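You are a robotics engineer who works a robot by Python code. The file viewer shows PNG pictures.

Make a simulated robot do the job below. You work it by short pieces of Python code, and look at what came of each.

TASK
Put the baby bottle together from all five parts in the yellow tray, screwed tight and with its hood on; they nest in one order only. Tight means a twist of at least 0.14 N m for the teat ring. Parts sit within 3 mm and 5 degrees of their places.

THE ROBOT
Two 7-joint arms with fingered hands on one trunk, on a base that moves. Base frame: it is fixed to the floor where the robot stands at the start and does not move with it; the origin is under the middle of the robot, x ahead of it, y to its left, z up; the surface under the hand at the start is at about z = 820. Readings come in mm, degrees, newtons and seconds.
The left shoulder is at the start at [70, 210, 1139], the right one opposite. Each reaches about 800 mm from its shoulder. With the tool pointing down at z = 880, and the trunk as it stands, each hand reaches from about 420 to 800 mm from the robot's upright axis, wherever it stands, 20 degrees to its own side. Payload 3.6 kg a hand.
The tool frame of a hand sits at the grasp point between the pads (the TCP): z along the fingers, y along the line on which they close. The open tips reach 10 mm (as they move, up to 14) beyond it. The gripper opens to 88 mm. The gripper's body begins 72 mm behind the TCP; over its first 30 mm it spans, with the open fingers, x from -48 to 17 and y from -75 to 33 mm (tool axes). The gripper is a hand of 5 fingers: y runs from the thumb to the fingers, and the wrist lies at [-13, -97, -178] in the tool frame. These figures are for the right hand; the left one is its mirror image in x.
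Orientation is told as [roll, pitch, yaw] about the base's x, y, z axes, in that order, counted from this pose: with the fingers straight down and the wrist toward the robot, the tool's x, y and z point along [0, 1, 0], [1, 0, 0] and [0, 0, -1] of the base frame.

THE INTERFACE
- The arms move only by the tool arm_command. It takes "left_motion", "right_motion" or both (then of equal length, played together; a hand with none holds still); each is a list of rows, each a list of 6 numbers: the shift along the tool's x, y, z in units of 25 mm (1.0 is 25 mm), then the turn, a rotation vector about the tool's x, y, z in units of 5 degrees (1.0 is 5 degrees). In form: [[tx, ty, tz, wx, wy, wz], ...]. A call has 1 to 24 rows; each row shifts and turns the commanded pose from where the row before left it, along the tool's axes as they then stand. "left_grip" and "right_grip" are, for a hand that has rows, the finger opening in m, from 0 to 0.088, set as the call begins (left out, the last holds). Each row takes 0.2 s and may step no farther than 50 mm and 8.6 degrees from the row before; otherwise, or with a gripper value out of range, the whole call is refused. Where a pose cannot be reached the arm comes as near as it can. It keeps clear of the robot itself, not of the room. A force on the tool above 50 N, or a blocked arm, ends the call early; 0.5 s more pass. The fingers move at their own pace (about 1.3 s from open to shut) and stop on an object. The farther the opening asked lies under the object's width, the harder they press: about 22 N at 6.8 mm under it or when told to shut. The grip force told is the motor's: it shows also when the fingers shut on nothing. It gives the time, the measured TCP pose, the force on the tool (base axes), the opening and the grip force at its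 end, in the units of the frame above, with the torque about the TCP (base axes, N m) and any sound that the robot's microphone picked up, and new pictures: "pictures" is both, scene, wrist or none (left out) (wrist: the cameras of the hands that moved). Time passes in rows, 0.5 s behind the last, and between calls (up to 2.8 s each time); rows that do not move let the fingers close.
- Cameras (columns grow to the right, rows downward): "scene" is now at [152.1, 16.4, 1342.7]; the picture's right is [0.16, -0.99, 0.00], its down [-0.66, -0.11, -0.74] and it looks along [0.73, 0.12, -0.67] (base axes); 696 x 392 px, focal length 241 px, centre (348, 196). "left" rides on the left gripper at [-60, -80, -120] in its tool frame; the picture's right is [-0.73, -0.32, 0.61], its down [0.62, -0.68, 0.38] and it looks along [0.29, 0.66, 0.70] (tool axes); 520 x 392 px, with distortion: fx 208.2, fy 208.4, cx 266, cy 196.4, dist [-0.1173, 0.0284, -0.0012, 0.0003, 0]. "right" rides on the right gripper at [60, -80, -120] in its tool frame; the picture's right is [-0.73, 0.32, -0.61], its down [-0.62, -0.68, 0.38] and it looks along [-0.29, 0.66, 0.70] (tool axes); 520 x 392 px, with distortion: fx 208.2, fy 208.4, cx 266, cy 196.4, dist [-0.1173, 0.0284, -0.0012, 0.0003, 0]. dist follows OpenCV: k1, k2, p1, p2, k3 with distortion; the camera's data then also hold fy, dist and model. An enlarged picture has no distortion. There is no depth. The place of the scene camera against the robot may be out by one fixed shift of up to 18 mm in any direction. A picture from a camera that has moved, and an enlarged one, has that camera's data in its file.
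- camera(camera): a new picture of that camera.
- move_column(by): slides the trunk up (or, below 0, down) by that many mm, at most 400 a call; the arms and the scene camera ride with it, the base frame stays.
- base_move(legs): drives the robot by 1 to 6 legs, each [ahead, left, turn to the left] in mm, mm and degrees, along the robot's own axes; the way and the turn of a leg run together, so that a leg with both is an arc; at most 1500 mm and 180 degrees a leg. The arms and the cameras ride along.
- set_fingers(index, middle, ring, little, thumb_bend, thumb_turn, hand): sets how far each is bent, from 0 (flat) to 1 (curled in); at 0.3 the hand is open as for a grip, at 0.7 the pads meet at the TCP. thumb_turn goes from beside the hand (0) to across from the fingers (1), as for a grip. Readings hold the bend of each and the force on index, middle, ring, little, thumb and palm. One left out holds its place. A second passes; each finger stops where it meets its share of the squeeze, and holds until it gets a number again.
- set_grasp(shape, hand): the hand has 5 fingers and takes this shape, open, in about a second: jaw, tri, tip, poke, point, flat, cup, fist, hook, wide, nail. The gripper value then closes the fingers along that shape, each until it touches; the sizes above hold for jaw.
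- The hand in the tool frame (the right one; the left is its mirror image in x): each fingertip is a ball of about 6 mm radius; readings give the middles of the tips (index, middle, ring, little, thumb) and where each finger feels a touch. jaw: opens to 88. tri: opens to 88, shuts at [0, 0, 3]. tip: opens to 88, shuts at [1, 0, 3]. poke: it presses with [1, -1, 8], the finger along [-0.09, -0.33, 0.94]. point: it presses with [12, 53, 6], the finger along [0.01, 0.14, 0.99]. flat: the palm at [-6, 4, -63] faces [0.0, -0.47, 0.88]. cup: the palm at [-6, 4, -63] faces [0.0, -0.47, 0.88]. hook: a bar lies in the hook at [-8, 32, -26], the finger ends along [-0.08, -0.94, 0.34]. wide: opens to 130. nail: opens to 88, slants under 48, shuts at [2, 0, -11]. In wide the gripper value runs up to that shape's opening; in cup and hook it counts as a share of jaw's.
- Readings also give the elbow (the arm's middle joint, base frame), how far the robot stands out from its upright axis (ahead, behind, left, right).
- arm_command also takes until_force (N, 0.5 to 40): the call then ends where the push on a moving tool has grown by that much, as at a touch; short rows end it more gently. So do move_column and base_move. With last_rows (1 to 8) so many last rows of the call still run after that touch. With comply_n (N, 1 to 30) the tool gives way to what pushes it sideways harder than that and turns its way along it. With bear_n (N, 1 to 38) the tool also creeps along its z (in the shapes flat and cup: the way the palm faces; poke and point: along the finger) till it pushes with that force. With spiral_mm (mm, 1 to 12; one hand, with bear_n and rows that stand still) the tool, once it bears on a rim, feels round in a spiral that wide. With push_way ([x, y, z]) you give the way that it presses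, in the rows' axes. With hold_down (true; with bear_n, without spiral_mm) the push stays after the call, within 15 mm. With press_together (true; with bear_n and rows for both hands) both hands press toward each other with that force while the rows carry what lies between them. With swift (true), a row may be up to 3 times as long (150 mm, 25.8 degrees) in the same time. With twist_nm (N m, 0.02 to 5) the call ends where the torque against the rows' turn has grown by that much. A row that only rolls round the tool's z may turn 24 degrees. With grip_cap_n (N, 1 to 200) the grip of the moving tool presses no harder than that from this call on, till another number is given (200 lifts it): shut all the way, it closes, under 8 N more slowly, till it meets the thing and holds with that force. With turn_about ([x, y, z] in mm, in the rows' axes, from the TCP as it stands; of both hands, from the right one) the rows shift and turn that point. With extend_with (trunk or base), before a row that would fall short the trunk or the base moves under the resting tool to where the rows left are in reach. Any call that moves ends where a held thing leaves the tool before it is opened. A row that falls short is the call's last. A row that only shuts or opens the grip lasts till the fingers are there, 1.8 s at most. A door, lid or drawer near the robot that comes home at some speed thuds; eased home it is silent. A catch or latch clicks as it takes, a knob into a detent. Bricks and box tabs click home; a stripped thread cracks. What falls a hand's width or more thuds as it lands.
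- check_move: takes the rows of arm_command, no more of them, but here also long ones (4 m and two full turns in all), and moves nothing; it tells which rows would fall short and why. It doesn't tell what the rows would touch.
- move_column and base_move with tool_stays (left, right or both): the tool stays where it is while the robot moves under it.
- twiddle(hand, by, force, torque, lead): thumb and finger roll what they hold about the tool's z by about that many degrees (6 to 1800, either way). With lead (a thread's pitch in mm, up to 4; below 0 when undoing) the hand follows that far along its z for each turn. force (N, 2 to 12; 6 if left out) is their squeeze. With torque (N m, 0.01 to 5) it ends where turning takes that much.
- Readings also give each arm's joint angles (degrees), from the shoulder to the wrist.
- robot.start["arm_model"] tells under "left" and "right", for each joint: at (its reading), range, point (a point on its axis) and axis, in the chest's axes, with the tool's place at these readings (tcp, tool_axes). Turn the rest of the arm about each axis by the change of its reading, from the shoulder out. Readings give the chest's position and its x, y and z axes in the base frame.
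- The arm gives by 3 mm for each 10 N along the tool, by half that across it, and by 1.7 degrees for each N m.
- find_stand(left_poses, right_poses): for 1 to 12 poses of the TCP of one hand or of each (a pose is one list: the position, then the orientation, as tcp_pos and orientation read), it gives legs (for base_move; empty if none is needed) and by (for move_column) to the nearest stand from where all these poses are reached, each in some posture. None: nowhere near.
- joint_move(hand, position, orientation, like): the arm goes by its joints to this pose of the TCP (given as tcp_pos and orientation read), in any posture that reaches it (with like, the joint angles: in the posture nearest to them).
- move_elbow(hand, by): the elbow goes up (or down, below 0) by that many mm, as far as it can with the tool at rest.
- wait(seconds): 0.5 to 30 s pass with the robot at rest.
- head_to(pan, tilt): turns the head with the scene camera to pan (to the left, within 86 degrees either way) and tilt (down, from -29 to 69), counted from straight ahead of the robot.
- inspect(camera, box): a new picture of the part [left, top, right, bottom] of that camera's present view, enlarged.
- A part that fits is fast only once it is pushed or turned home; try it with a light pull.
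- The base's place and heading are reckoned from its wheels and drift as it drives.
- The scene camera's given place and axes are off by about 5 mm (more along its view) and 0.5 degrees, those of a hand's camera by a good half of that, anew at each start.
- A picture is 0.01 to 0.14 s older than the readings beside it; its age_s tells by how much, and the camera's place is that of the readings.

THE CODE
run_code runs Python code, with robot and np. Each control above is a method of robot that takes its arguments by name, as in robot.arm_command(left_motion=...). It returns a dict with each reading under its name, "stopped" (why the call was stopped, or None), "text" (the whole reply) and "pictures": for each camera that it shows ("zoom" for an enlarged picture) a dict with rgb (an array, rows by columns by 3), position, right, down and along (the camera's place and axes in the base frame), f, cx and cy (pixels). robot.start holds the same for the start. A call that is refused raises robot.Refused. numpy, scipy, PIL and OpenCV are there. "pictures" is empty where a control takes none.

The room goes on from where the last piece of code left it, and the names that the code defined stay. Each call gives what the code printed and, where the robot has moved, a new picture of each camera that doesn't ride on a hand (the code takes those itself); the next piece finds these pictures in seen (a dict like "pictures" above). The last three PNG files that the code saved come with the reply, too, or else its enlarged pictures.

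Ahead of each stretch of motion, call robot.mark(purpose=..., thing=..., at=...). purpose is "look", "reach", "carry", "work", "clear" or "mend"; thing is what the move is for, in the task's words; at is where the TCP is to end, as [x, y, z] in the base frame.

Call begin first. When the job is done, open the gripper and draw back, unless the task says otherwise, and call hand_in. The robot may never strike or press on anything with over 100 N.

Request:
begin()

```text
The code runs in /workdir/runs/start0.
time_s: 0.0
left_tcp_pos: [508.8, 254.8, 1182.7]
left_orientation: [-0.1, 0.0, 0.0]
left_force: [0.3, 0.3, 0.0]
left_wrist_torque: [0.0, 0.03, -0.01]
left_finger_gap: 87.7
left_gripper_force: 0.1
left_shape: jaw
left_bend: [0.3, 0.3, 0.3, 0.3, 0.3, 0.97]
left_finger forces: [0.0, 0.0, 0.0, 0.0, 0.0, 0.0]
left_fingertips: [[-5.6, 49.0, 2.1], [8.4, 50.9, 3.3], [22.7, 49.6, -0.7], [36.8, 47.9, -16.3], [-0.4, -49.9, 0.9]]
left_joint angles: [134.9, 58.2, -104.9, 105.5, 91.8, -81.0, 46.7]
left_elbow: [206.9, 455.4, 1263.2]
right_tcp_pos: [510.5, -137.7, 1192.3]
right_orientation: [0.0, 0.1, 0.0]
right_force: [0.0, 0.1, 0.3]
right_wrist_torque: [0.02, -0.01, 0.01]
right_finger_gap: 87.4
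right_gripper_force: 0.1
right_shape: jaw
right_bend: [0.3, 0.3, 0.3, 0.3, 0.3, 0.97]
right_finger forces: [0.1, 0.0, 0.1, 0.0, 0.0, 0.0]
right_fingertips: [[4.9, 49.1, 1.9], [-9.1, 50.8, 3.4], [-23.0, 50.5, -0.2], [-36.3, 47.3, -16.1], [0.1, -50.0, 0.7]]
right_joint angles: [133.9, 40.9, -102.7, 103.2, 93.2, -80.9, 61.6]
right_elbow: [256.5, -396.5, 1307.6]
trunk travel left (down, up): [-675.0, 265.0]
robot x, y, heading: [2.5, -0.7, -0.2]
stands out: [576.0, 267.0, 528.0, 458.0]
chest position: [3.3, 0.1, 1139.6]
chest axes: [[1.0, 0.0, -0.0026], [0.0, 1.0, -0.0004], [0.0026, 0.0004, 1.0]]
head pan, tilt: [9.1, 41.8]
at 0 s; pictures: scene
```

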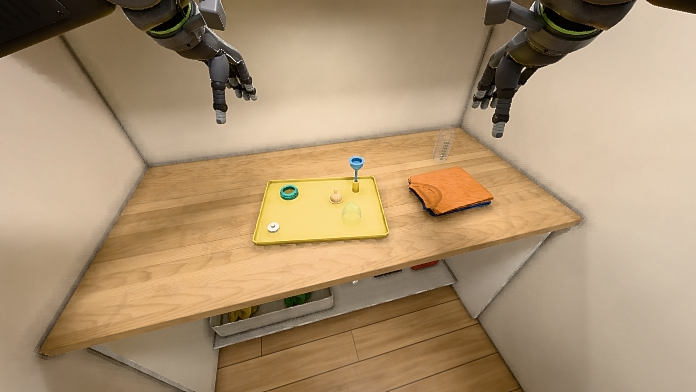

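```python
import numpy as np, json
from PIL import Image
print(robot.start.keys())
s=robot.start['pictures']['scene']
print({k:v for k,v in s.items() if k!='rgb'})
print(robot.start['arm_model'])
r1=robot.inspect(camera='scene',box=[240,140,400,260])
r2=robot.inspect(camera='scene',box=[400,110,510,220])
r3=robot.inspect(camera='scene',box=[320,145,390,230])
for r in (r1,r2,r3):
    z=r['pictures']['zoom']; print(z['rgb'].shape,{k:v for k,v in z.items() if k!='rgb'})
print(r1['text'])
```

```text
dict_keys(['stopped', 'text', 'time_s', 'left_tcp_pos', 'left_orientation', 'left_force', 'left_wrist_torque', 'left_finger_gap', 'left_gripper_force', 'left_shape', 'left_bend', 'left_finger forces', 'left_fingertips', 'left_joint angles', 'left_elbow', 'right_tcp_pos', 'right_orientation', 'right_force', 'right_wrist_torque', 'right_finger_gap', 'right_gripper_force', 'right_shape', 'right_bend', 'right_finger forces', 'right_fingertips', 'right_joint angles', 'right_elbow', 'trunk travel left (down, up)', 'robot x, y, heading', 'stands out', 'chest position', 'chest axes', 'head pan, tilt', 'pictures', 'arm_model'])
{'position': array([ 152.1,   16.4, 1342.7]), 'right': array([ 0.1578, -0.9875,  0.    ]), 'down': array([-0.6603, -0.1055, -0.7435]), 'along': array([ 0.7342,  0.1173, -0.6687]), 'f': 240.7, 'cx': 348.0, 'cy': 196.0, 'age_s': 0.086}
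{'left': {'at': [134.93, 58.18, -104.95, 105.49, 91.8, -80.95, 46.67], 'range': [[-66.0, 170.0], [-23.0, 147.0], [-147.0, 147.0], [2.0, 144.0], [-164.0, 164.0], [-81.0, 81.0], [-172.0, 172.0]], 'point': [[67.1, 141.9, 0.4], [67.1, 209.8, 0.4], [101.3, 288.0, 34.8], [203.5, 455.6, 126.7], [279.1, 408.5, 166.8], [404.8, 266.4, 223.1], [438.1, 266.4, 179.3]], 'axis': [[0.0, -1.0, -0.0004], [-0.708, -0.0003, 0.7062], [-0.3723, -0.8495, -0.3737], [0.5293, 0.1363, -0.8374], [-0.6352, 0.718, -0.2846], [-0.5788, -0.6865, -0.4402], [-0.605, -0.0005, 0.7963]], 'slides': [False, False, False, False, False, False, False], 'tcp': [502.4, 253.8, 45.7], 'tool_axes': [[-0.0005, 1.0, 0.0002], [1.0, 0.0005, 0.0039], [0.0039, 0.0002, -1.0]]}, 'right': {'at': [133.89, 40.87, -102.65, 103.2, 93.17, -80.91, 61.57], 'range': [[-66.0, 170.0], [-23.0, 147.0], [-147.0, 147.0], [2.0, 144.0], [-164.0, 164.0], [-81.0, 81.0], [-172.0, 172.0]], 'point': [[67.1, -142.8, 0.3], [67.1, -210.8, 0.2], [117.1, -271.0, 48.6], [251.6, -390.1, 169.8], [315.0, -322.9, 201.4], [408.2, -151.0, 232.9], [441.5, -151.1, 189.1]], 'axis': [[0.0, -1.0, -0.0004], [0.6952, 0.0003, -0.7189], [0.5436, -0.6545, 0.5254], [-0.5752, 0.1653, 0.8011], [0.4709, 0.8677, 0.1591], [0.6996, -0.4772, 0.5318], [0.605, -0.0003, -0.7962]], 'slides': [False, False, False, False, False, False, False], 'tcp': [505.9, -138.5, 55.5], 'tool_axes': [[0.0012, 1.0, 0.0005], [1.0, -0.0012, 0.0041], [0.0041, 0.0005, -1.0]]}}
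(392, 696, 3) {'position': array([ 152.1,   16.4, 1342.7]), 'right': array([ 0.1578, -0.9875,  0.    ]), 'down': array([-0.6603, -0.1055, -0.7435]), 'along': array([ 0.7342,  0.1173, -0.6687]), 'f': 786.2, 'cx': 439.5, 'cy': 182.9, 'age_s': 0.086}
(392, 696, 3) {'position': array([ 152.1,   16.4, 1342.7]), 'right': array([ 0.1578, -0.9875,  0.    ]), 'down': array([-0.6603, -0.1055, -0.7435]), 'along': array([ 0.7342,  0.1173, -0.6687]), 'f': 857.6, 'cx': -33.3, 'cy': 306.5, 'age_s': 0.086}
(392, 696, 3) {'position': array([ 152.1,   16.4, 1342.7]), 'right': array([ 0.1578, -0.9875,  0.    ]), 'down': array([-0.6603, -0.1055, -0.7435]), 'along': array([ 0.7342,  0.1173, -0.6687]), 'f': 1109.9, 'cx': 315.7, 'cy': 235.2, 'age_s': 0.086}
3.27 times; it has an f, cx and cy of its own
at 0 s; pictures: 002_zoom.png, 003_zoom.png, 004_zoom.png
```

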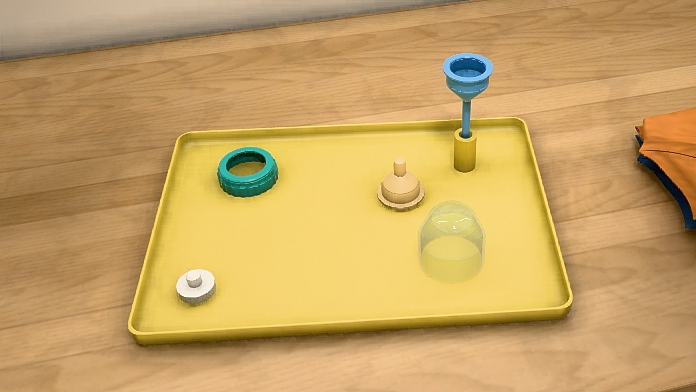

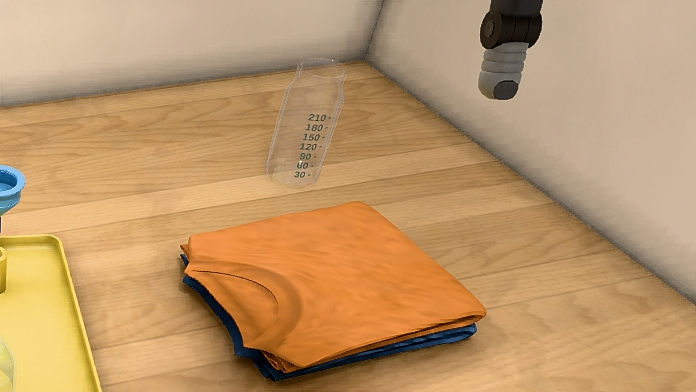

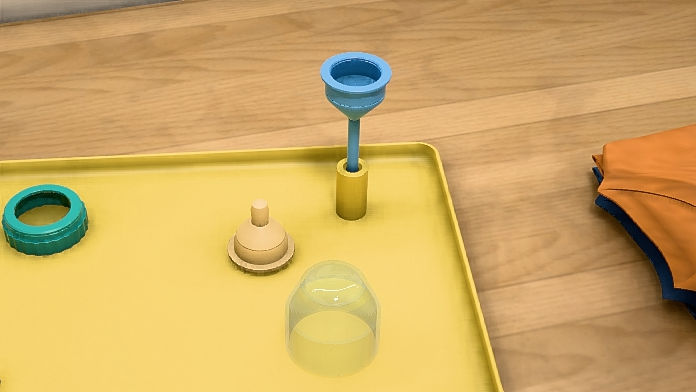

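```python
def ray(p,u,v):
    d=np.array(p['along'])+np.array(p['right'])*(u-p['cx'])/p['f']+np.array(p['down'])*(v-p['cy'])/p['f']
    return np.array(p['position'],float),d/np.linalg.norm(d)
def onz(p,u,v,z):
    o,d=ray(p,u,v); return o+d*(z-o[2])/d[2]
def proj(p,X):
    X=np.atleast_2d(X)-np.array(p['position']); w=X@np.array(p['along'])
    return np.stack([p['cx']+p['f']*(X@np.array(p['right']))/w,p['cy']+p['f']*(X@np.array(p['down']))/w],1)
for n,uv in dict(ring=(289,194),white=(273,228),teat=(336,199),stand=(355,191),hood=(351,217),bottle=(441,157)).items():
    print(n,onz(s,*uv,822).round(0))
Z={}
for n,b in dict(ring=(259,175,319,209),white=(243,210,303,244),teat=(306,180,366,214),tube=(327,152,387,198),hood=(321,196,381,230),bottle=(412,124,472,164)).items():
    Z[n]=robot.inspect(camera='scene',box=list(b))['pictures']['zoom']
    print(n,Z[n]['f'],Z[n]['cx'],Z[n]['cy'])
def save(name,*ims,ax=1,sc=1):
    im=np.concatenate(ims,ax); I=Image.fromarray(im)
    if sc!=1: I=I.resize((int(I.width*sc),int(I.height*sc)),Image.BICUBIC)
    I.save(name)
save('a.png',Z['ring']['rgb'],Z['white']['rgb'])
save('b.png',Z['teat']['rgb'],Z['tube']['rgb'])
save('c.png',Z['hood']['rgb'],Z['bottle']['rgb'])
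```

```text
ring [703. 300. 822.]
white [557. 295. 822.]
teat [704. 143. 822.]
stand [752.  89. 822.]
hood [634.  84. 822.]
bottle [1009. -218.  822.]
ring 2774.7 1028.2 242.1
white 2774.7 1212.7 -161.4
teat 2774.7 486.4 184.5
tube 2050.9 271.3 375.0
hood 2774.7 313.4 0.0
bottle 2358.5 -573.2 705.6
at 0 s; pictures: a.png, b.png, c.png
```

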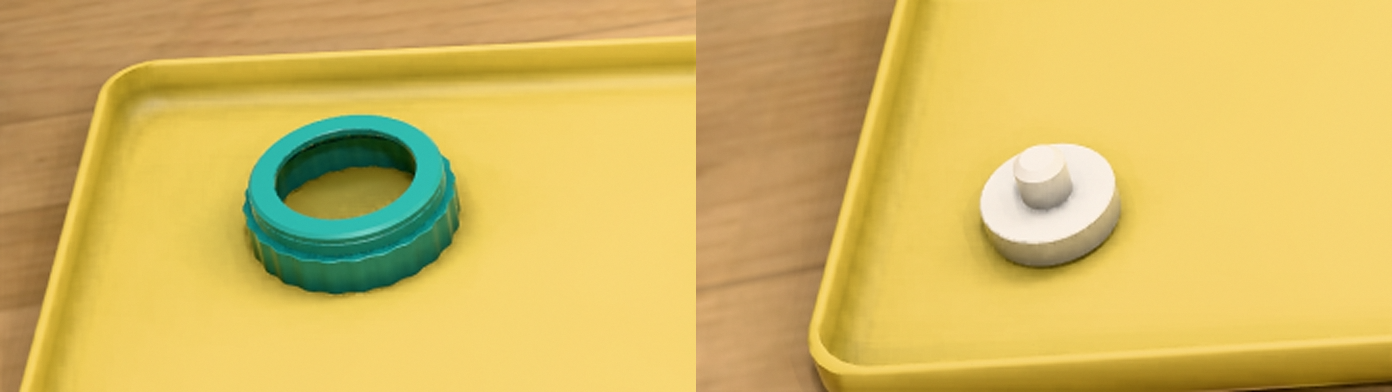

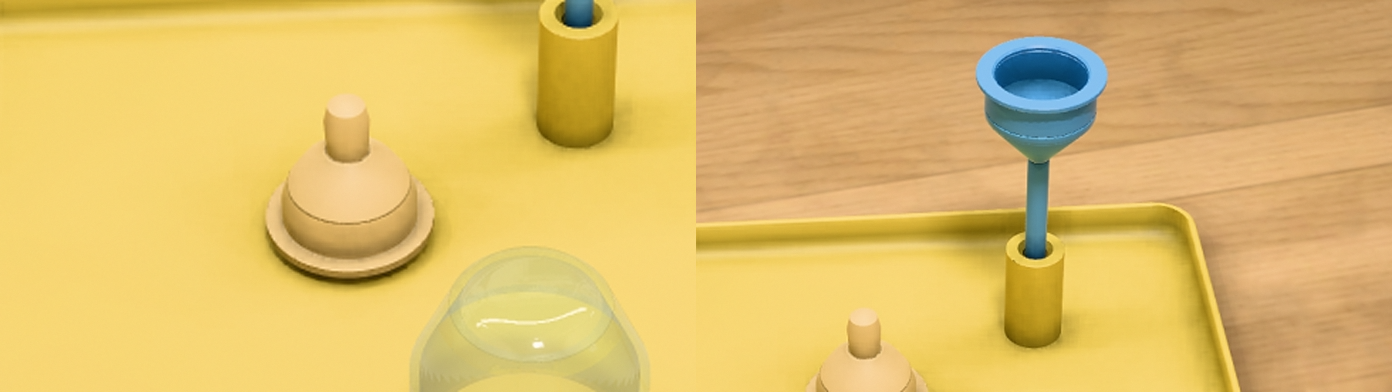

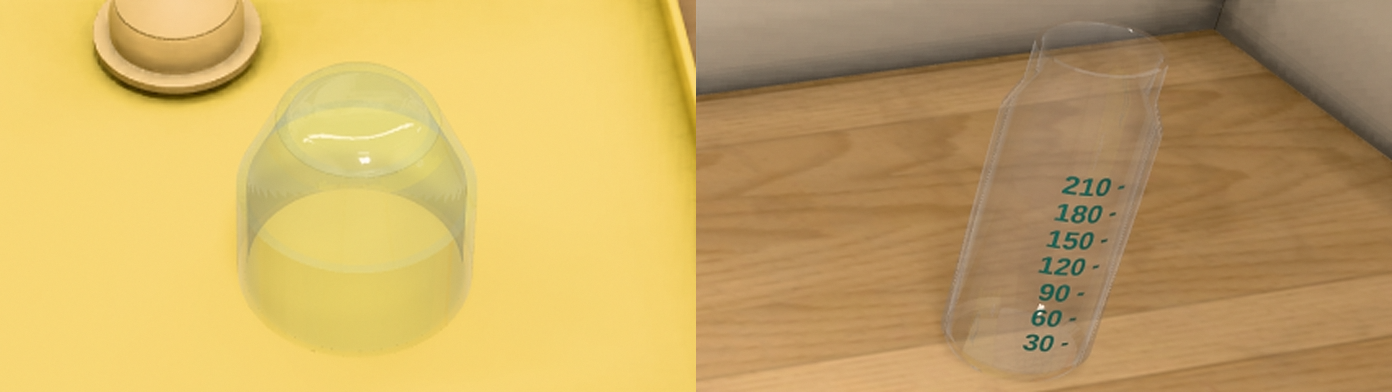

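```python
L0=robot.camera(camera='left')['pictures']['left']; R0=robot.camera(camera='right')['pictures']['right']
for p in (L0,R0): print({k:v for k,v in p.items() if k!='rgb'})
save('a.png',L0['rgb'],sc=2); save('b.png',R0['rgb'],sc=2); save('c.png',s['rgb'],sc=2)
```

```text
{'position': array([ 430.4,  196.4, 1301. ]), 'right': array([-0.3244, -0.7268, -0.6055]), 'down': array([-0.6823,  0.6231, -0.3825]), 'along': array([ 0.6552,  0.289 , -0.6979]), 'f': 208.2, 'cx': 266.0, 'cy': 196.4, 'fy': 208.4, 'dist': array([-0.1173,  0.0284, -0.0012,  0.0003,  0.    ]), 'model': 'radial', 'age_s': 0.095}
{'position': array([ 433.2,  -78.8, 1311.2]), 'right': array([ 0.3219, -0.7259,  0.6078]), 'down': array([-0.6824, -0.6229, -0.3825]), 'along': array([ 0.6562, -0.2917, -0.6959]), 'f': 208.2, 'cx': 266.0, 'cy': 196.4, 'fy': 208.4, 'dist': array([-0.1173,  0.0284, -0.0012,  0.0003,  0.    ]), 'model': 'radial', 'age_s': 0.099}
at 0 s; pictures: a.png, b.png, c.png
```

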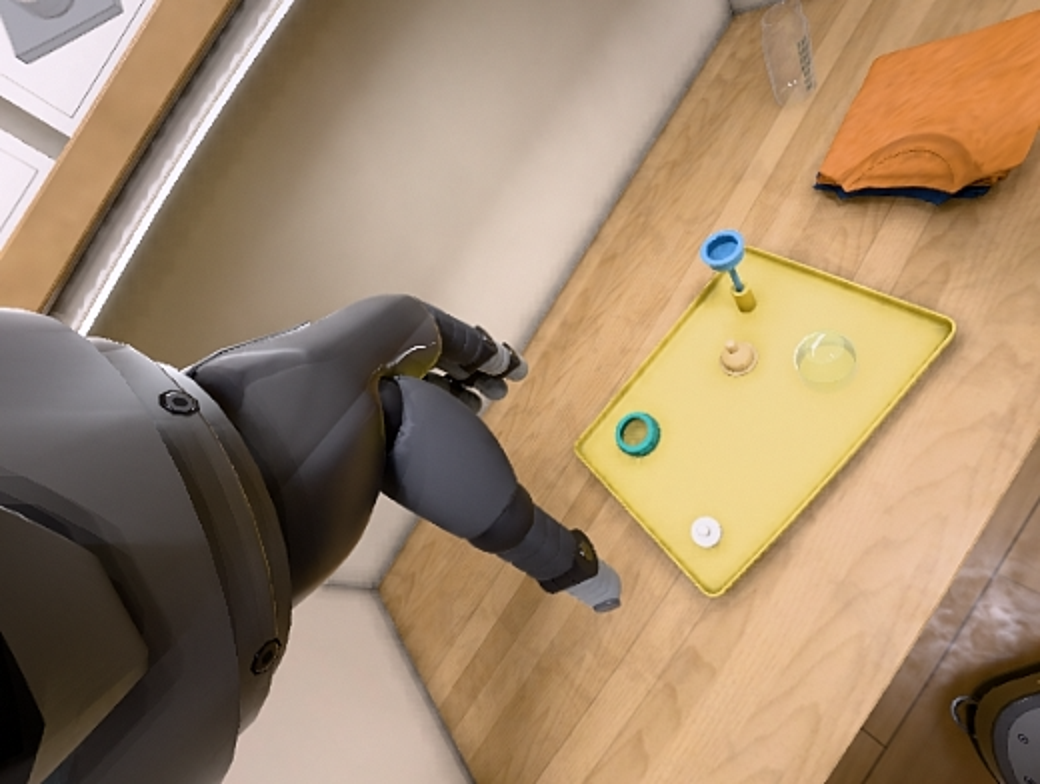

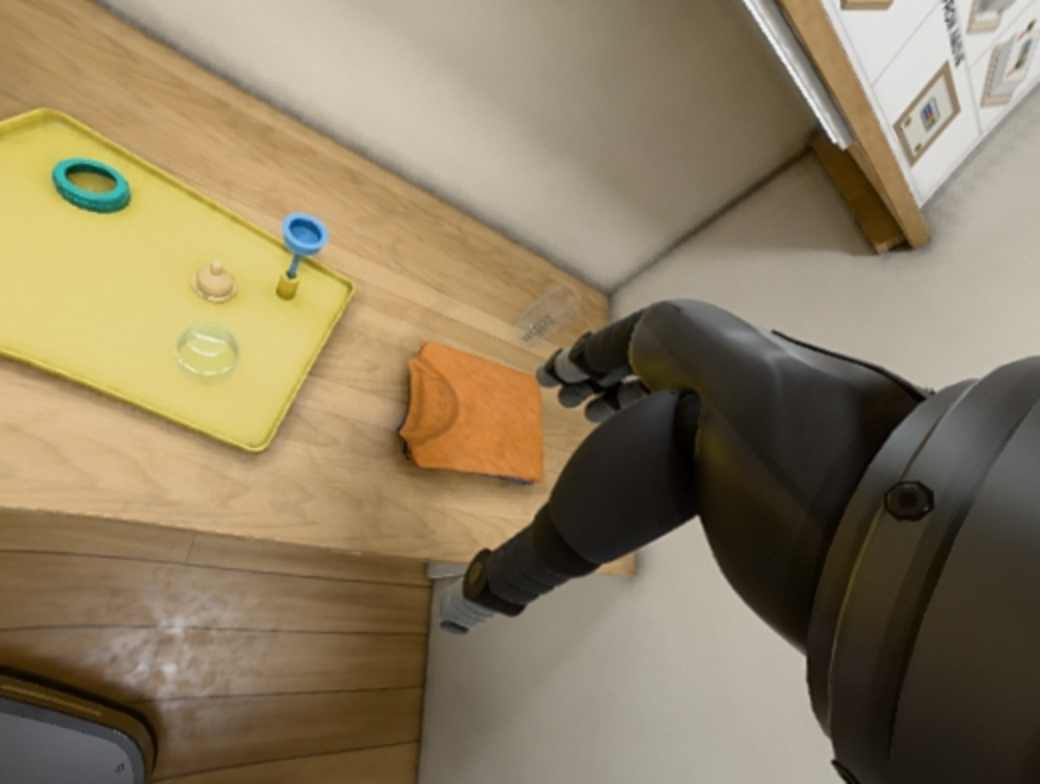

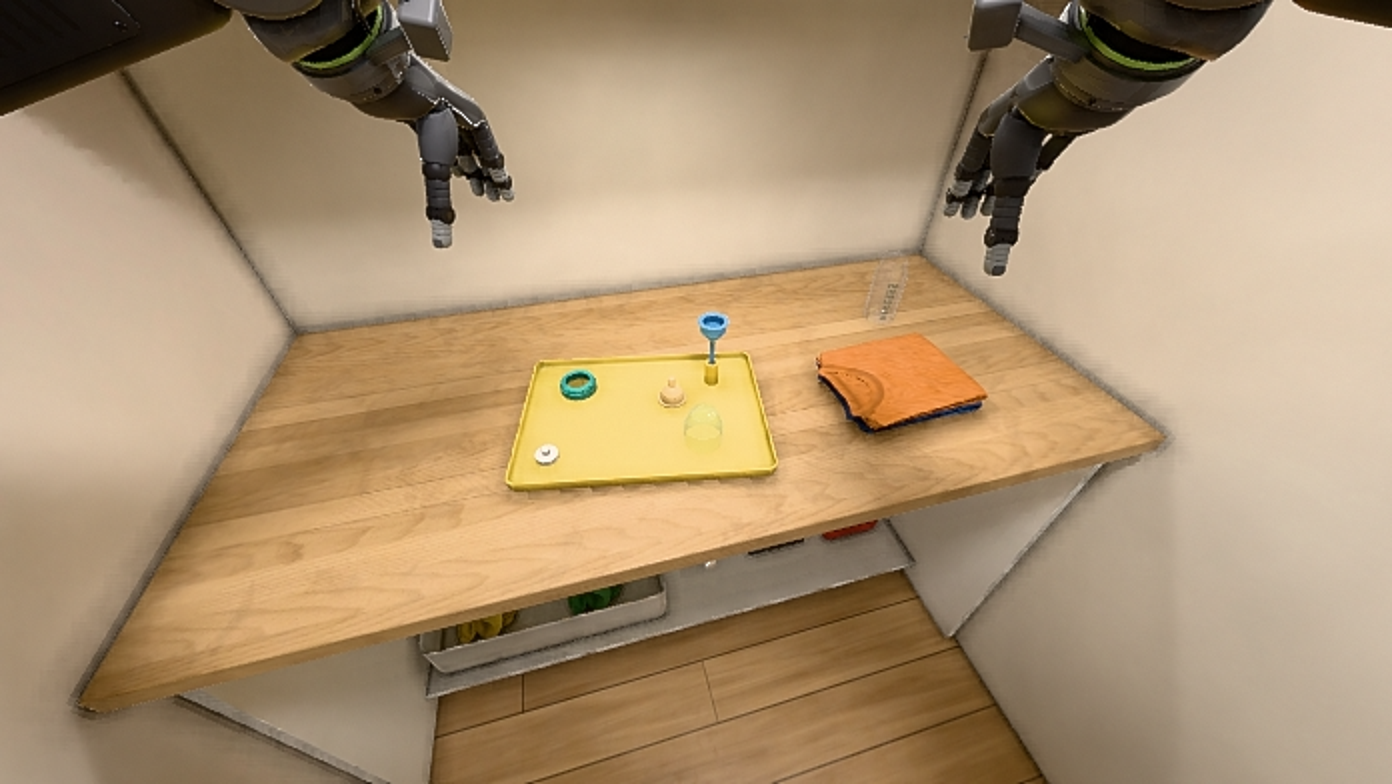

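```python
def zoom(cam,u,v,w=70):
    h=w*392/520 if cam!='scene' else w*392/696
    W=520 if cam!='scene' else 696
    b=[u-w/2,v-h/2,u+w/2,v+h/2]
    b=[int(round(x)) for x in b]
    if b[0]<0: b[2]-=b[0]; b[0]=0
    if b[1]<0: b[3]-=b[1]; b[1]=0
    if b[2]>W: b[0]-=b[2]-W; b[2]=W
    if b[3]>392: b[1]-=b[3]-392; b[3]=392
    return robot.inspect(camera=cam,box=b)['pictures']['zoom']
ZL={};ZR={}
for n,uv in dict(ring=(319,217),white=(353,266),teat=(369,178),tube=(365,135),hood=(413,179),bottle=(394,28)).items(): ZL[n]=zoom('left',*uv,w=80 if n=='bottle' else 64)
for n,uv in dict(ring=(46,92),teat=(107,141),tube=(149,127),hood=(104,176),bottle=(274,158)).items(): ZR[n]=zoom('right',*uv,w=64)
print(ZL['ring']['rgb'].shape)
def grid(name,ims,nc=3):
    ims=[i['rgb'] if isinstance(i,dict) else i for i in ims]
    while len(ims)%nc: ims.append(np.zeros_like(ims[0]))
    Image.fromarray(np.concatenate([np.concatenate(ims[i:i+nc],1) for i in range(0,len(ims),nc)],0)).save(name)
grid('a.png',list(ZL.values())); grid('b.png',list(ZR.values()))
```

```text
(392, 520, 3)
at 0 s; pictures: a.png, b.png
```

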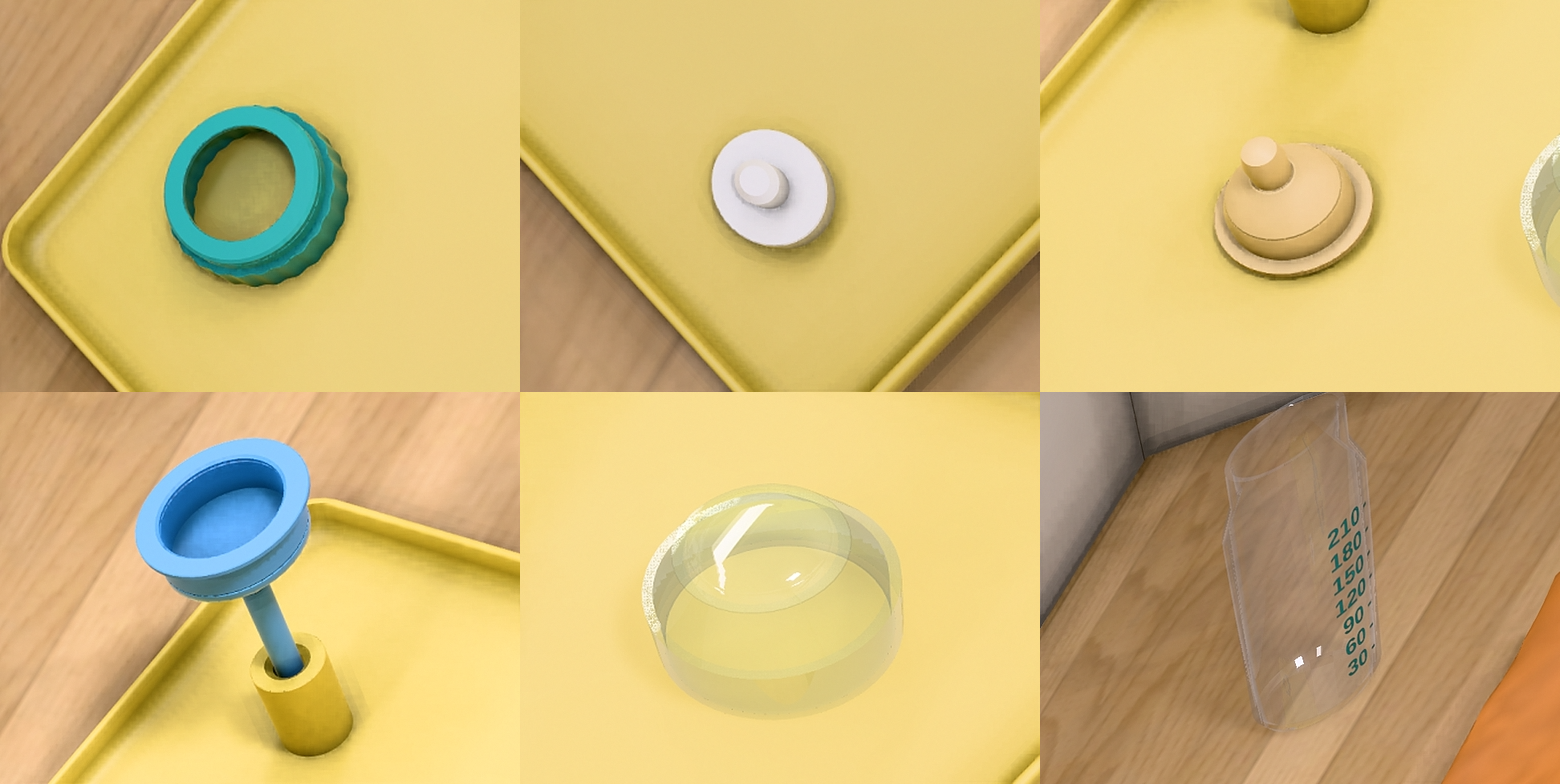

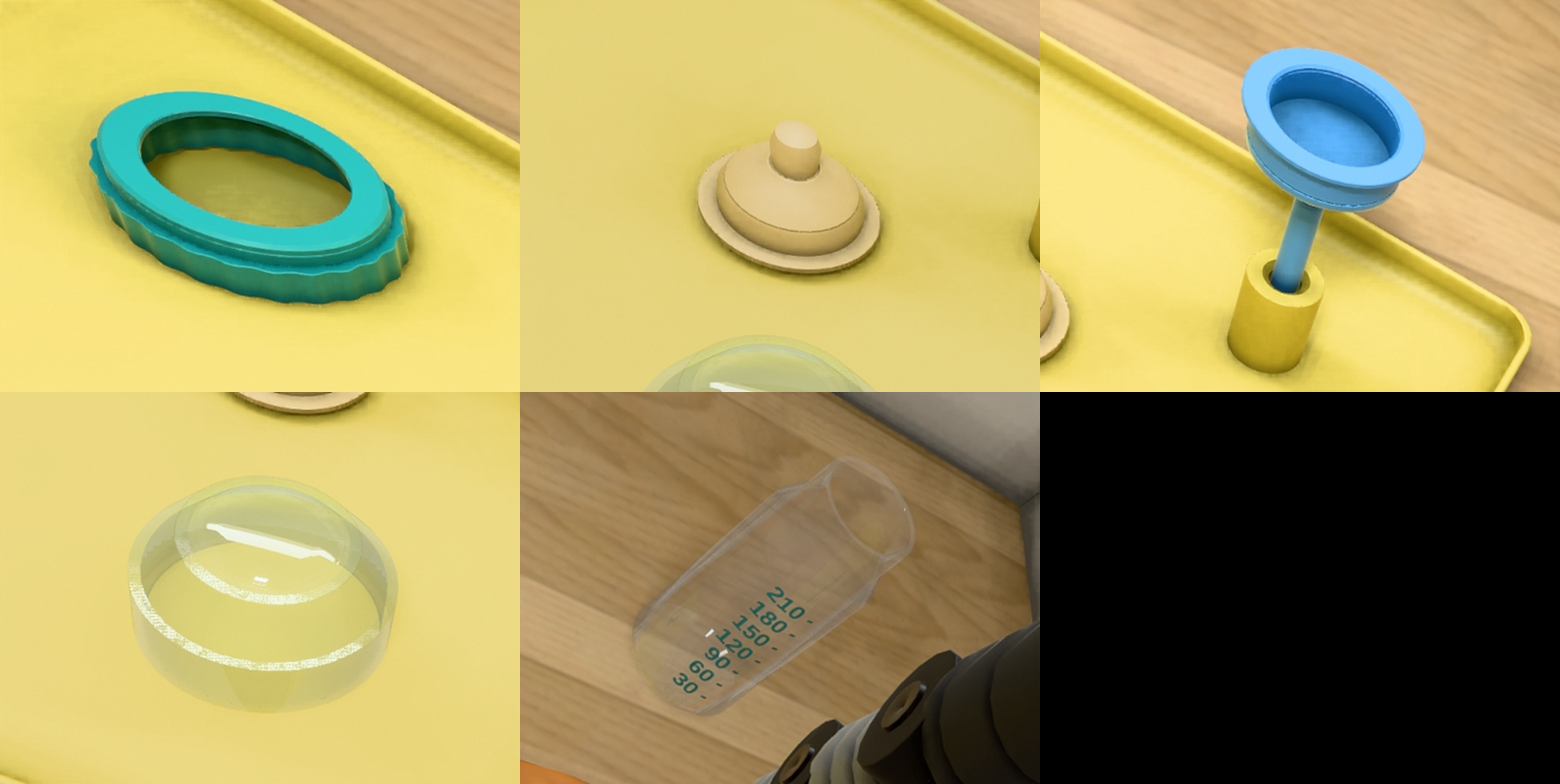

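```python
def tri(obs):
    A=np.zeros((3,3));b=np.zeros(3);rs=[ray(*o) for o in obs]
    for o,d in rs:
        M=np.eye(3)-np.outer(d,d);A+=M;b+=M@o
    X=np.linalg.solve(A,b)
    return X,[ (np.eye(3)-np.outer(d,d))@(o-X) for o,d in rs]
O=dict(ring=[(Z['ring'],348,176),(ZL['ring'],242.5,186),(ZR['ring'],241,171)],
 teat=[(Z['teat'],346,105),(ZL['teat'],218,151),(ZR['teat'],273,131)],
 tube=[(Z['tube'],346,73),(ZL['tube'],223,115),(ZR['tube'],293,118)],
 bottle=[(Z['bottle'],406,50),(ZL['bottle'],243,50),(ZR['bottle'],350,118)],
 white=[(Z['white'],342,162),(ZL['white'],235,182)])
np.set_printoptions(suppress=True,precision=1,linewidth=150)
for n,o in O.items():
    X,r=tri(o); print(n,X,np.array(r).tolist() and [x.round(1) for x in r])
    if len(o)==3:
        X,r=tri(o[1:]); print('   LR',X,[x.round(1) for x in r], 'scene miss',(lambda od:(np.eye(3)-np.outer(od[1],od[1]))@(od[0]-X))(ray(*o[0])))
for n,uv in dict(fl=(40,352),fr=(583,218),bl=(148,167),br=(461,127),tfl=(253,243),tfr=(389,235),tbl=(268,180),tbr=(375,176),c1=(409,180),c2=(460,168),c3=(493,199),c4=(434,215)).items(): print(n,onz(s,*uv,825))
```

```text
ring [687.5 283.9 851.8] [array([-0.8,  4.5,  1.6]), array([ 1. , -2.4,  0.1]), array([-0.2, -2.1, -1.7])]
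   LR [687.9 281.5 851. ] [array([0.9, 0. , 0.5]), array([-0.9, -0. , -0.5])] scene miss [-1.3  6.9  2.4]
teat [689.7 134.8 875.1] [array([-0.3,  4.4,  0.8]), array([ 1.1, -1.7,  0.9]), array([-0.8, -2.6, -1.7])]
   LR [690.7 132.7 873.2] [array([1.3, 0.1, 0.8]), array([-1.3, -0.1, -0.8])] scene miss [-0.1  6.7  1.6]
tube [742.   80.3 947.3] [array([0.3, 4.4, 1.1]), array([ 0.4, -1.2,  0.8]), array([-0.7, -3.2, -1.9])]
   LR [744.   78.1 944.3] [array([1. , 0.1, 0.9]), array([-1. , -0.1, -0.9])] scene miss [0.8 6.9 2.4]
bottle [ 991.9 -214.6  948. ] [array([ 1.3,  5.8, -0.5]), array([-0. , -0.3,  0.3]), array([-1.3, -5.4,  0.1])]
   LR [1002.4 -222.9  941.1] [array([0.3, 0. , 0.4]), array([-0.3, -0. , -0.4])] scene miss [ 3.2 10.8  0.6]
white [544.9 279.7 857.3] [array([-2.3,  3.3,  0. ]), array([ 2.3, -3.3, -0. ])]
fl [199. 607. 825.]
fr [ 733.9 -585.5  825. ]
bl [762.3 866.1 825. ]
br [1285.7 -342.8  825. ]
tfl [497.5 325.8 825. ]
tfr [581.2 -28.2 825. ]
tbl [758.7 394.7 825. ]
tbr [840.3  29.4 825. ]
c1 [836.  -88.9 825. ]
c2 [ 938.5 -277.   825. ]
c3 [ 779.  -349.3  825. ]
c4 [ 677.7 -157.2  825. ]
at 0 s; pictures: none, as the robot has not moved
```

```python
import cv2
from scipy.spatial.transform import Rotation as Rot, Slerp
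from scipy.optimize import least_squares
def ray(p,u,v):
    if 'dist' in p and p['dist'] is not None:
        K=np.array([[p['f'],0,p['cx']],[0,p['fy'],p['cy']],[0,0,1.]])
        x,y=cv2.undistortPointsIter(np.array([[[u,v]]],float),K,np.array(p['dist'],float),None,None,(3,50,1e-9))[0,0]
    else: x,y=(u-p['cx'])/p['f'],(v-p['cy'])/p['f']
    d=np.array(p['along'])+np.array(p['right'])*x+np.array(p['down'])*y
    return np.array(p['position'],float),d/np.linalg.norm(d)
def proj(p,X):
    X=np.atleast_2d(X)-np.array(p['position']); w=X@np.array(p['along'])
    x=(X@np.array(p['right']))/w; y=(X@np.array(p['down']))/w
    if 'dist' in p and p['dist'] is not None:
        k1,k2,p1,p2,k3=p['dist']; r2=x*x+y*y; k=1+k1*r2+k2*r2*r2
        x,y=x*k+2*p1*x*y+p2*(r2+2*x*x), y*k+p1*(r2+2*y*y)+2*p2*x*y
        return np.stack([p['cx']+p['f']*x,p['cy']+p['fy']*y],1)
    return np.stack([p['cx']+p['f']*x,p['cy']+p['f']*y],1)
U=np.array([.409,-.912,0]);N=np.array([.912,.409,0])
un=lambda X:np.array([X@U,X@N,X[2]])
def onplane(p,u,v,nv,c):
    o,d=ray(p,u,v); return o+d*(c-o@nv)/(d@nv)
print('table back right',un(tri([(s,461,127),(R0,305,146),(L0,366,6)])[0]))
print('front right',un(tri([(s,583,219),(R0,318,286)])[0]))
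for uv in [(406,72),(442,126),(463,122),(423,73)]:
    print('shelf',uv,un(onplane(R0,*uv,U,825)),un(onplane(R0,*uv,N,1020)))
for uv in [(475,318),(540,392),(218,392),(456,284)]: print('floor',uv,un(onz(s,*uv,0)))
for uv in [(215,348),(456,283)]: print('low shelf',[un(onz(s,*uv,z)) for z in (100,200,300,400)])
for uv in [(75,372),(60,350),(20,337),(0,334),(78,385)]: print('base',[onz(R0,*uv,z) for z in (100,250)])
for uv in [(476,350),(490,338),(519,328),(490,391)]: print('baseL',[onz(L0,*uv,z) for z in (100,250)])
print('cloth',un(tri([(s,460,168),(R0,271,185)])[0]),un(tri([(s,409,180),(R0,214,171),(L0,439,28)])[0]),un(tri([(s,493,198),(R0,271,240)])[0]))
for n,X in dict(white=[545,280,850],ring=[688,282,851],teat=[691,133,873],tube=[744,78,944],bottle=[1000,-221,943]).items(): print(n,un(np.array(X)))
```

```text
table back right [ 863.2 1056.6  818.7]
front right [833.9 425.3 827.5]
shelf (406, 72) [ 825.  1012.2 1310.8] [ 831.9 1020.  1310.8]
shelf (442, 126) [ 825.  759. 1315.] [1204.6 1020.  1317.5]
shelf (463, 122) [ 825.   740.2 1354.8] [1251.9 1020.  1387.2]
shelf (423, 73) [ 825.   962.9 1344.8] [ 879.9 1020.  1348. ]
floor (475, 318) [836.3 470.7   0. ]
floor (540, 392) [913.1 129.3  -0. ]
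floor (218, 392) [-447.5  495.8    0. ]
floor (456, 284) [850.7 666.5   0. ]
low shelf [array([-443.8,  640.8,  100. ]), array([-404.3,  600.9,  200. ]), array([-364.8,  561. ,  300. ]), array([-325.3,  521.2,  400. ])]
low shelf [array([794.3, 632.8, 100. ]), array([734.2, 593.6, 200. ]), array([674.1, 554.4, 300. ]), array([613.9, 515.1, 400. ])]
base [array([ 191.6, -172.7,  100. ]), array([ 221.5, -161. ,  250. ])]
base [array([232. , -76.8, 100. ]), array([256.9, -77.1, 250. ])]
base [array([230.7,  58.1, 100. ]), array([255.7,  41.1, 250. ])]
base [array([225.1, 109.7, 100. ]), array([250.9,  86.4, 250. ])]
base [array([ 163.4, -211.4,  100. ]), array([ 196.8, -195. ,  250. ])]
baseL [array([225.8, 181.8, 100. ]), array([251.3, 183.7, 250. ])]
baseL [array([242.1, 115.4, 100. ]), array([265.6, 125.5, 250. ])]
baseL [array([242.5,  21. , 100. ]), array([266. ,  42.9, 250. ])]
baseL [array([129.2, 239.3, 100. ]), array([166.8, 234. , 250. ])]
cloth [664.5 770.5 800.7] [360.8 602.6 987.4] [604.2 538.8 862.9]
white [-32.5 611.6 850. ]
ring [ 24.2 742.8 851. ]
teat [161.3 684.6 873. ]
tube [233.2 710.4 944. ]
bottle [610.6 821.6 943. ]
at 0 s; pictures: none, as the robot has not moved
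```

```python
def circ(c,r,n=120,R=None):
    t=np.linspace(0,2*np.pi,n); P=np.stack([r*np.cos(t),r*np.sin(t),0*t],1)
    if R is not None: P=P@R.T
    return P+np.array(c,float)
def draw(p,curves,sc=1,col=(255,0,0),im=None):
    im=cv2.resize(p['rgb'],None,fx=sc,fy=sc,interpolation=cv2.INTER_CUBIC) if im is None else im
    im=np.ascontiguousarray(im)
    for C in curves:
        q=(proj(p,C))*sc-0.5
        if len(q)==1: cv2.drawMarker(im,tuple(int(round(x)) for x in q[0]),col,cv2.MARKER_CROSS,10,1)
        else:
            for a in q[::2]: cv2.circle(im,(int(a[0]*16),int(a[1]*16)),12,col,-1,cv2.LINE_AA,4)
    return im
def fitc(p,pts,z):
    P=np.array([onz(p,u,v,z) for u,v in pts])[:,:2]
    A=np.c_[2*P,np.ones(len(P))]; s_=np.linalg.lstsq(A,(P**2).sum(1),rcond=None)[0]
    r=np.sqrt(s_[2]+s_[0]**2+s_[1]**2)
    return s_[:2],r,np.std(np.linalg.norm(P-s_[:2],axis=1))
def zfor(p,u,v,xy,r,near=True):
    # height at which the ray meets the upright cylinder (xy,r)
    o,d=ray(p,u,v); a=d[:2]@d[:2]; w=o[:2]-xy; b=2*w@d[:2]; c=w@w-r*r
    D=max(b*b-4*a*c,0); t=(-b-(1 if near else -1)*np.sqrt(D))/(2*a); return (o+t*d)[2]
def sil(p,u,v,xy):
    o,d=ray(p,u,v); t=-(o[:2]-xy)@d[:2]/(d[:2]@d[:2]); X=o+t*d; return np.linalg.norm(X[:2]-xy),X[2]
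f=lambda *a:print(*[np.round(x,1) if not isinstance(x,str) else x for x in a])
# ring
p=Z['ring'];c,r,e=fitc(p,[(249,187),(447,166),(358,114),(338,238),(275,140),(422,213)],851);f('ring top',c,r,e)
c2,r2,e=fitc(p,[(275,184),(417,169),(353,129),(340,220)],851);f('ring hole',c2,r2)
f('ring low r',sil(p,244,212,c),sil(p,461,190,c));R_=sil(p,461,190,c)[0]
f('ring z step,bottom',zfor(p,335,263,c,R_),zfor(p,340,293,c,R_))
# teat
p=Z['teat'];xy=onz(p,346,105,874)[:2];f('teat',xy,'nipple',sil(p,324,130,xy),sil(p,369,130,xy),'base',sil(p,283,205,xy),sil(p,417,205,xy),'flange',sil(p,266,215,xy),sil(p,434,215,xy))
f('z nipple base',zfor(p,348,162,xy,5.5),'cone base',zfor(p,350,223,xy,16.5),'cyl base',zfor(p,350,257,xy,16.5),'flange top',zfor(p,350,271,xy,21),zfor(p,350,277,xy,21))
# tube
p=Z['tube'];c,r,e=fitc(p,[(280,76),(411,74),(346,37),(346,111)],946);f('tube top',c,r)
c2,r2,e=fitc(p,[(298,75),(394,73),(346,47),(346,100)],946);f('hole',c2,r2)
f('body',sil(p,289,112,c),sil(p,400,112,c),'z body end',zfor(p,344,140,c,17.5),'cone end',zfor(p,343,163,c,3.5),'tube r',sil(p,332,200,c),sil(p,352,200,c),'stand r',sil(p,309,290,c),sil(p,367,290,c),'stand top',zfor(p,339,268,c,10),'bottom',zfor(p,337,347,c,10),'recess floor',zfor(p,346,78,c,r2,False))
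# white
p=Z['white'];c,r,e=fitc(p,[(284,205),(421,182),(368,144),(335,244),(305,162),(402,218)],838);f('white top',c,r,e)
f('bottom',zfor(p,345,266,c,r),'knob r',sil(p,319,180,c),sil(p,375,180,c),'knob top',sil(p,342,162,c))
# hood
p=Z['hood'];c,r,e=fitc(p,[(238,275),(474,272),(357,356),(356,188),(270,333),(440,333)],830);f('hood bottom',c,r,e)
f('hood sil',sil(p,237,195,c),sil(p,477,195,c),sil(p,275,100,c),sil(p,440,100,c),'top',sil(p,358,61,c))
# bottle
p=Z['bottle'];c,r,e=fitc(p,[(345,40),(469,60),(399,21),(414,79)],946);f('bottle top',c,r,e)
f('sil',sil(p,306,103,c),sil(p,465,130,c),sil(p,250,330,c),sil(p,396,350,c),sil(p,333,65,c),sil(p,465,85,c));f('bottom',zfor(p,334,380,c,26))
```

```text
ring top [689.9 289.7] 26.7 0.6
ring hole [690.2 290.5] 19.1
ring low r [ 29.1 846.5] [ 28.8 838.9]
ring z step,bottom 844.7 833.8
teat [691.6 139.7] nipple [  6.1 865.8] [  5.7 865.1] base [ 18.1 840.3] [ 17.9 838.1] flange [ 22.8 837.3] [ 22.5 834.5]
z nipple base 859.0 cone base 847.3 cyl base 835.0 flange top 834.2 832.0
tube top [745.9  85.3] 22.8
hole [745.9  85.1] 16.5
body [ 19.4 929.6] [ 19.5 930.8] z body end 930.2 cone end 910.3 tube r [  3.5 891.1] [  3.7 891.3] stand r [ 11.4 848.5] [ 10.5 849.3] stand top 867.5 bottom 828.9 recess floor 933.0
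white top [549.4 287.6] 15.9 0.4
bottom 830.0 knob r [  6.1 845.5] [  5.9 839.6] knob top [  0.  848.8]
hood bottom [617.2  80.1] 29.0 0.6
hood sil [ 29.  858.1] [ 29.2 859.4] [ 19.5 889.3] [ 19.3 890.1] top [  0.1 901.5]
bottle top [ 996.8 -210. ] 22.5 0.8
sil [ 29.  918.9] [ 27.7 920.1] [ 26.8 819.2] [ 28.5 824.6] [ 23.3 935.4] [ 22.9 937. ]
bottom 819.6
at 0 s; pictures: none, as the robot has not moved
```

```python
AM=robot.start['arm_model']
R00=np.array([[0,1,0],[1,0,0],[0,0,-1.]]).T
def Rori(o): return Rot.from_euler('xyz',o,degrees=True).as_matrix()@R00
def oriR(R): return Rot.from_matrix(R@R00.T).as_euler('xyz',degrees=True)
def Rz(a): return Rot.from_euler('z',a,degrees=True).as_matrix()
def fk(h,q,allp=False):
    m=AM[h]; R=np.eye(3); t=np.zeros(3); pts=[]
    for i in range(7):
        a=np.array(m['axis'][i]);a=a/np.linalg.norm(a); p=np.array(m['point'][i]); pts.append(R@p+t)
        Ri=Rot.from_rotvec(a*np.radians(q[i]-m['at'][i])).as_matrix()
        t=t+R@(p-Ri@p); R=R@Ri
    P=R@np.array(m['tcp'])+t; Rt=R@Rot.from_matrix(np.array(m['tool_axes']).T).as_matrix()
    return (P,Rt,np.array(pts)) if allp else (P,Rt)
def ik(h,P,R,q0,w=0.02):
    rg=np.array(AM[h]['range']); mid=rg.mean(1); hw=(rg[:,1]-rg[:,0])/2
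    def res(q):
        p,r=fk(h,q); return np.r_[p-P,Rot.from_matrix(r@R.T).as_rotvec()*200,w*50*((q-mid)/hw)**3]
    s_=least_squares(res,np.clip(q0,rg[:,0]+.1,rg[:,1]-.1),bounds=(rg[:,0],rg[:,1]),max_nfev=60)
    q=s_.x; return q,np.linalg.norm(s_.fun[:6]),np.min(np.minimum(q-rg[:,0],rg[:,1]-q))
def side(az,tilt):
    a,t=np.radians([az,tilt]); z=np.array([np.cos(a)*np.cos(t),np.sin(a)*np.cos(t),-np.sin(t)]); y=np.array([np.sin(a),-np.cos(a),0]); return np.stack([np.cross(y,z),y,z],1)
qL=np.array(AM['left']['at']);qR=np.array(AM['right']['at'])
def tochest(uu,nn,z,st): return np.array([nn-st[1],-(uu-st[0]),z-st[2]])
import time
t0=time.time()
for st in [(300,70,1139)]:
    print('stand',st)
    for nm,(uu,nn,z) in dict(bottle=(611,822,895),A=(345,590,895),B=(335,505,895)).items():
        for az in (10,30,50,70):
            for tl in (10,25):
                q,e,m=ik('right',tochest(uu,nn,z,st),side(az,tl),[40,20,-20,90,0,0,0]); P,R,pts=fk('right',q,True)
                f(nm,az,tl,q,'err',e,'marg',m,'elbow',pts[3]+[0,0,st[2]])
print(time.time()-t0)
```

```text
stand (300, 70, 1139)
bottle 10 10 [ 37.1  -6.4  19.2  61.5 -62.1 -19.4 129.7] err 0.0 marg 16.6 elbow [ 274.2 -185.8  912.5]
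bottle 10 25 [ 39.9  -4.8  15.1  64.6 -42.7 -36.9 104.5] err 0.0 marg 18.2 elbow [ 285.5 -192.3  922.7]
bottle 30 10 [ 34.2  12.    1.6  61.7   7.7 -14.7  85.3] err 0.0 marg 35.0 elbow [ 260.2 -275.2  908. ]
bottle 30 25 [ 37.1  12.7   0.1  65.8   2.8 -33.5  82. ] err 0.0 marg 35.7 elbow [ 271.2 -278.   918.5]
bottle 50 10 [ 41.7  18.3   2.3  46.4  84.5 -27.8   9.5] err 0.0 marg 41.3 elbow [ 282.7 -307.9  941.8]
bottle 50 25 [ 43.3  24.4 -10.8  53.6  56.9 -30.4  40.5] err 0.0 marg 47.4 elbow [ 281.4 -332.4  954.3]
bottle 70 10 [ 61.6  23.7 -22.8  11.2 124.9 -48.5 -20.4] err 17.5 marg 9.2 elbow [ 331.2 -323.8 1027.9]
bottle 70 25 [ 65.7  23.2 -19.3  11.2 101.8 -47.2 -14.5] err 6.2 marg 9.2 elbow [ 339.  -323.  1047.5]
A 10 10 [ -0.1 -11.  -35.  103.7  99.8  65.  -32.4] err 0.0 marg 12.0 elbow [  91.2 -135.8  841.4]
A 10 25 [  1.2 -17.  -32.  107.5 -70.7 -71.7 125.4] err 0.0 marg 6.0 elbow [  98.8 -106.1  851.3]
A 30 10 [ -2.7   0.2 -31.8 114.2 -57.3 -48.3 134.9] err 0.0 marg 23.2 elbow [  78.3 -196.4  831.7]
A 30 25 [  0.4  -4.4 -30.4 118.1 -45.1 -62.4 111.1] err 0.0 marg 18.6 elbow [  95.2 -172.4  834.9]
A 50 10 [ -2.8   8.4 -24.  117.6 -20.3 -32.8 109.5] err 0.0 marg 26.4 elbow [  79.7 -243.7  833.2]
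A 50 25 [  3.7  10.3 -27.4 121.9 -14.6 -54.6  99.2] err 0.0 marg 22.1 elbow [ 113.4 -252.3  837.5]
A 70 10 [  4.5  22.4 -23.9 113.2  26.8 -24.9  80.6] err 0.0 marg 30.8 elbow [ 117.1 -316.6  854.3]
A 70 25 [ 11.9  27.2 -29.6 118.3  17.7 -43.2  88.5] err 0.0 marg 25.7 elbow [ 150.3 -338.4  871.5]
B 10 10 [-15.5 -11.1 -41.4 114.2  89.1  65.  -30.9] err 0.0 marg 11.9 elbow [   9.3 -132.8  846.9]
B 10 25 [-15.1 -17.3 -40.4 118.6 -81.2 -70.9 126.6] err 0.0 marg 5.7 elbow [  14.4 -101.3  856.2]
B 30 10 [-16.7   1.7 -38.2 124.9 -68.7 -49.7 138.3] err 0.0 marg 19.1 elbow [   1.3 -202.   838.4]
B 30 25 [-15.2  -4.8 -37.3 129.7 -56.1 -61.4 111.9] err 0.0 marg 14.3 elbow [  10.5 -167.3  839.6]
B 50 10 [-17.9   9.  -27.7 129.9 -31.8 -32.3 113.4] err 0.0 marg 14.1 elbow [  -1.6 -245.4  840.9]
B 50 25 [-11.7   8.9 -30.8 135.2 -24.4 -54.9  98.1] err 0.0 marg 8.8 elbow [  30.3 -243.2  835.1]
B 70 10 [-11.   22.5 -23.  127.8  15.4 -25.7  85. ] err 0.0 marg 16.2 elbow [  39.2 -317.6  851.6]
B 70 25 [ -3.1  26.9 -28.3 133.6   7.7 -46.7  90.4] err 0.0 marg 10.4 elbow [  78.2 -337.3  858.6]
7.2379984855651855
at 0 s; pictures: none, as the robot has not moved
```

```python
st=(300,70,1139)
for nm,(uu,nn,z) in dict(white=(-32,612,845),ring=(24,743,842),teat=(161,685,842),tube=(233,710,940),tubeup=(233,710,1010),hood=(183,594,855),B=(335,505,945),Bup=(335,505,1080),A=(345,590,945)).items():
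    out=[]
    for yaw in (60,30,0,-30,-60,-90,-120):
        q,e,m=ik('left',tochest(uu,nn,z,st),Rori([0,0,yaw]),[90,50,-80,90,90,-50,40]); P,R,pts=fk('left',q,True)
        out.append(f'{yaw}:e{e:.0f} m{m:.0f}')
        if yaw==-30: qq=q.round(0); el=pts[3]+[0,0,st[2]]
    print(nm,out,qq,el)
```

```text
white ['60:e0 m7', '30:e0 m14', '0:e0 m30', '-30:e0 m36', '-60:e0 m24', '-90:e0 m7', '-120:e10 m0'] [ 57.  68. -69.  94.  82. -45.  -8.] [ 191.2  483.8 1072.4]
ring ['60:e0 m10', '30:e0 m20', '0:e0 m32', '-30:e0 m32', '-60:e1 m10', '-90:e35 m2', '-120:e65 m0'] [ 69.  39. -73.  56.  87. -49. -20.] [ 309.   382.1 1057.2]
teat ['60:e0 m7', '30:e0 m14', '0:e0 m23', '-30:e0 m33', '-60:e0 m29', '-90:e0 m12', '-120:e17 m0'] [ 71.  39. -83.  83.  65. -48.  20.] [ 311.7  380.  1060.9]
tube ['60:e0 m1', '30:e0 m13', '0:e0 m21', '-30:e0 m29', '-60:e0 m25', '-90:e0 m6', '-120:e31 m0'] [ 89.  28. -93.  78.  75. -52.  25.] [ 351.4  328.5 1134.1]
tubeup ['60:e0 m0', '30:e0 m11', '0:e0 m20', '-30:e0 m26', '-60:e0 m21', '-90:e0 m1', '-120:e38 m0'] [ 99.  28. -96.  77.  85. -55.  23.] [ 348.9  326.4 1183.5]
hood ['60:e0 m7', '30:e0 m11', '0:e0 m17', '-30:e0 m29', '-60:e0 m33', '-90:e0 m23', '-120:e0 m8'] [ 75.  48. -90. 109.  52. -52.  42.] [ 286.9  417.3 1079.1]
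B ['60:e0 m5', '30:e0 m12', '0:e0 m17', '-30:e0 m23', '-60:e0 m28', '-90:e0 m29', '-120:e0 m18'] [ 108.   22. -111.  121.   58.  -58.   83.] [ 350.   299.4 1222.5]
Bup ['60:e0 m0', '30:e0 m9', '0:e0 m17', '-30:e0 m23', '-60:e0 m27', '-90:e0 m22', '-120:e0 m9'] [ 127.   24. -105.  117.   86.  -58.   68.] [ 304.8  307.6 1309.4]
A ['60:e0 m0', '30:e0 m11', '0:e0 m18', '-30:e0 m25', '-60:e0 m31', '-90:e0 m24', '-120:e0 m8'] [ 100.   20. -105.  102.   64.  -56.   63.] [ 361.5  288.6 1185.4]
at 0 s; pictures: none, as the robot has not moved
```

```python
robot.mark(purpose='reach',thing='baby bottle',at=[1000,-219,892])
r=robot.base_move(legs=[[130,-279,24.3]])
print(r['text'])
```

```text
time_s: 2.5
left_tcp_pos: [545.1, 195.7, 1180.6]
left_orientation: [0.0, 0.1, 23.8]
left_force: [-0.4, -0.2, 0.1]
left_wrist_torque: [0.01, 0.01, -0.03]
left_finger_gap: 87.7
left_gripper_force: 0.2
left_shape: jaw
left_bend: [0.3, 0.3, 0.3, 0.3, 0.3, 0.97]
left_finger forces: [0.0, 0.0, 0.0, 0.0, 0.0, 0.1]
left_fingertips: [[-5.6, 49.0, 2.1], [8.4, 50.9, 3.3], [22.7, 49.6, -0.7], [36.8, 47.9, -16.3], [-0.4, -49.9, 0.9]]
left_joint angles: [134.9, 58.2, -104.9, 105.5, 91.9, -81.0, 46.6]
left_elbow: [184.6, 258.5, 1268.5]
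right_tcp_pos: [706.3, -161.8, 1190.9]
right_orientation: [0.0, 0.3, 23.7]
right_force: [-0.1, 0.3, -0.6]
right_wrist_torque: [0.0, 0.04, 0.0]
right_finger_gap: 87.4
right_gripper_force: 0.0
right_shape: jaw
right_bend: [0.3, 0.3, 0.3, 0.3, 0.3, 0.97]
right_finger forces: [0.0, 0.0, 0.1, 0.0, 0.0, 0.0]
right_fingertips: [[4.9, 49.1, 1.9], [-9.1, 50.8, 3.4], [-23.0, 50.5, -0.2], [-36.3, 47.3, -16.1], [0.1, -50.0, 0.7]]
right_joint angles: [133.8, 40.8, -102.7, 103.1, 93.2, -80.9, 61.5]
right_elbow: [571.4, -496.0, 1307.7]
trunk travel left (down, up): [-675.0, 265.0]
robot x, y, heading: [181.8, -241.2, 23.8]
stands out: [577.0, 267.0, 527.0, 459.0]
chest position: [185.4, -240.7, 1139.2]
chest axes: [[0.915, 0.4034, -0.003], [-0.4034, 0.915, 0.0001], [0.0028, 0.0011, 1.0]]
head pan, tilt: [9.1, 41.8]
at 3 s; pictures: scene
```

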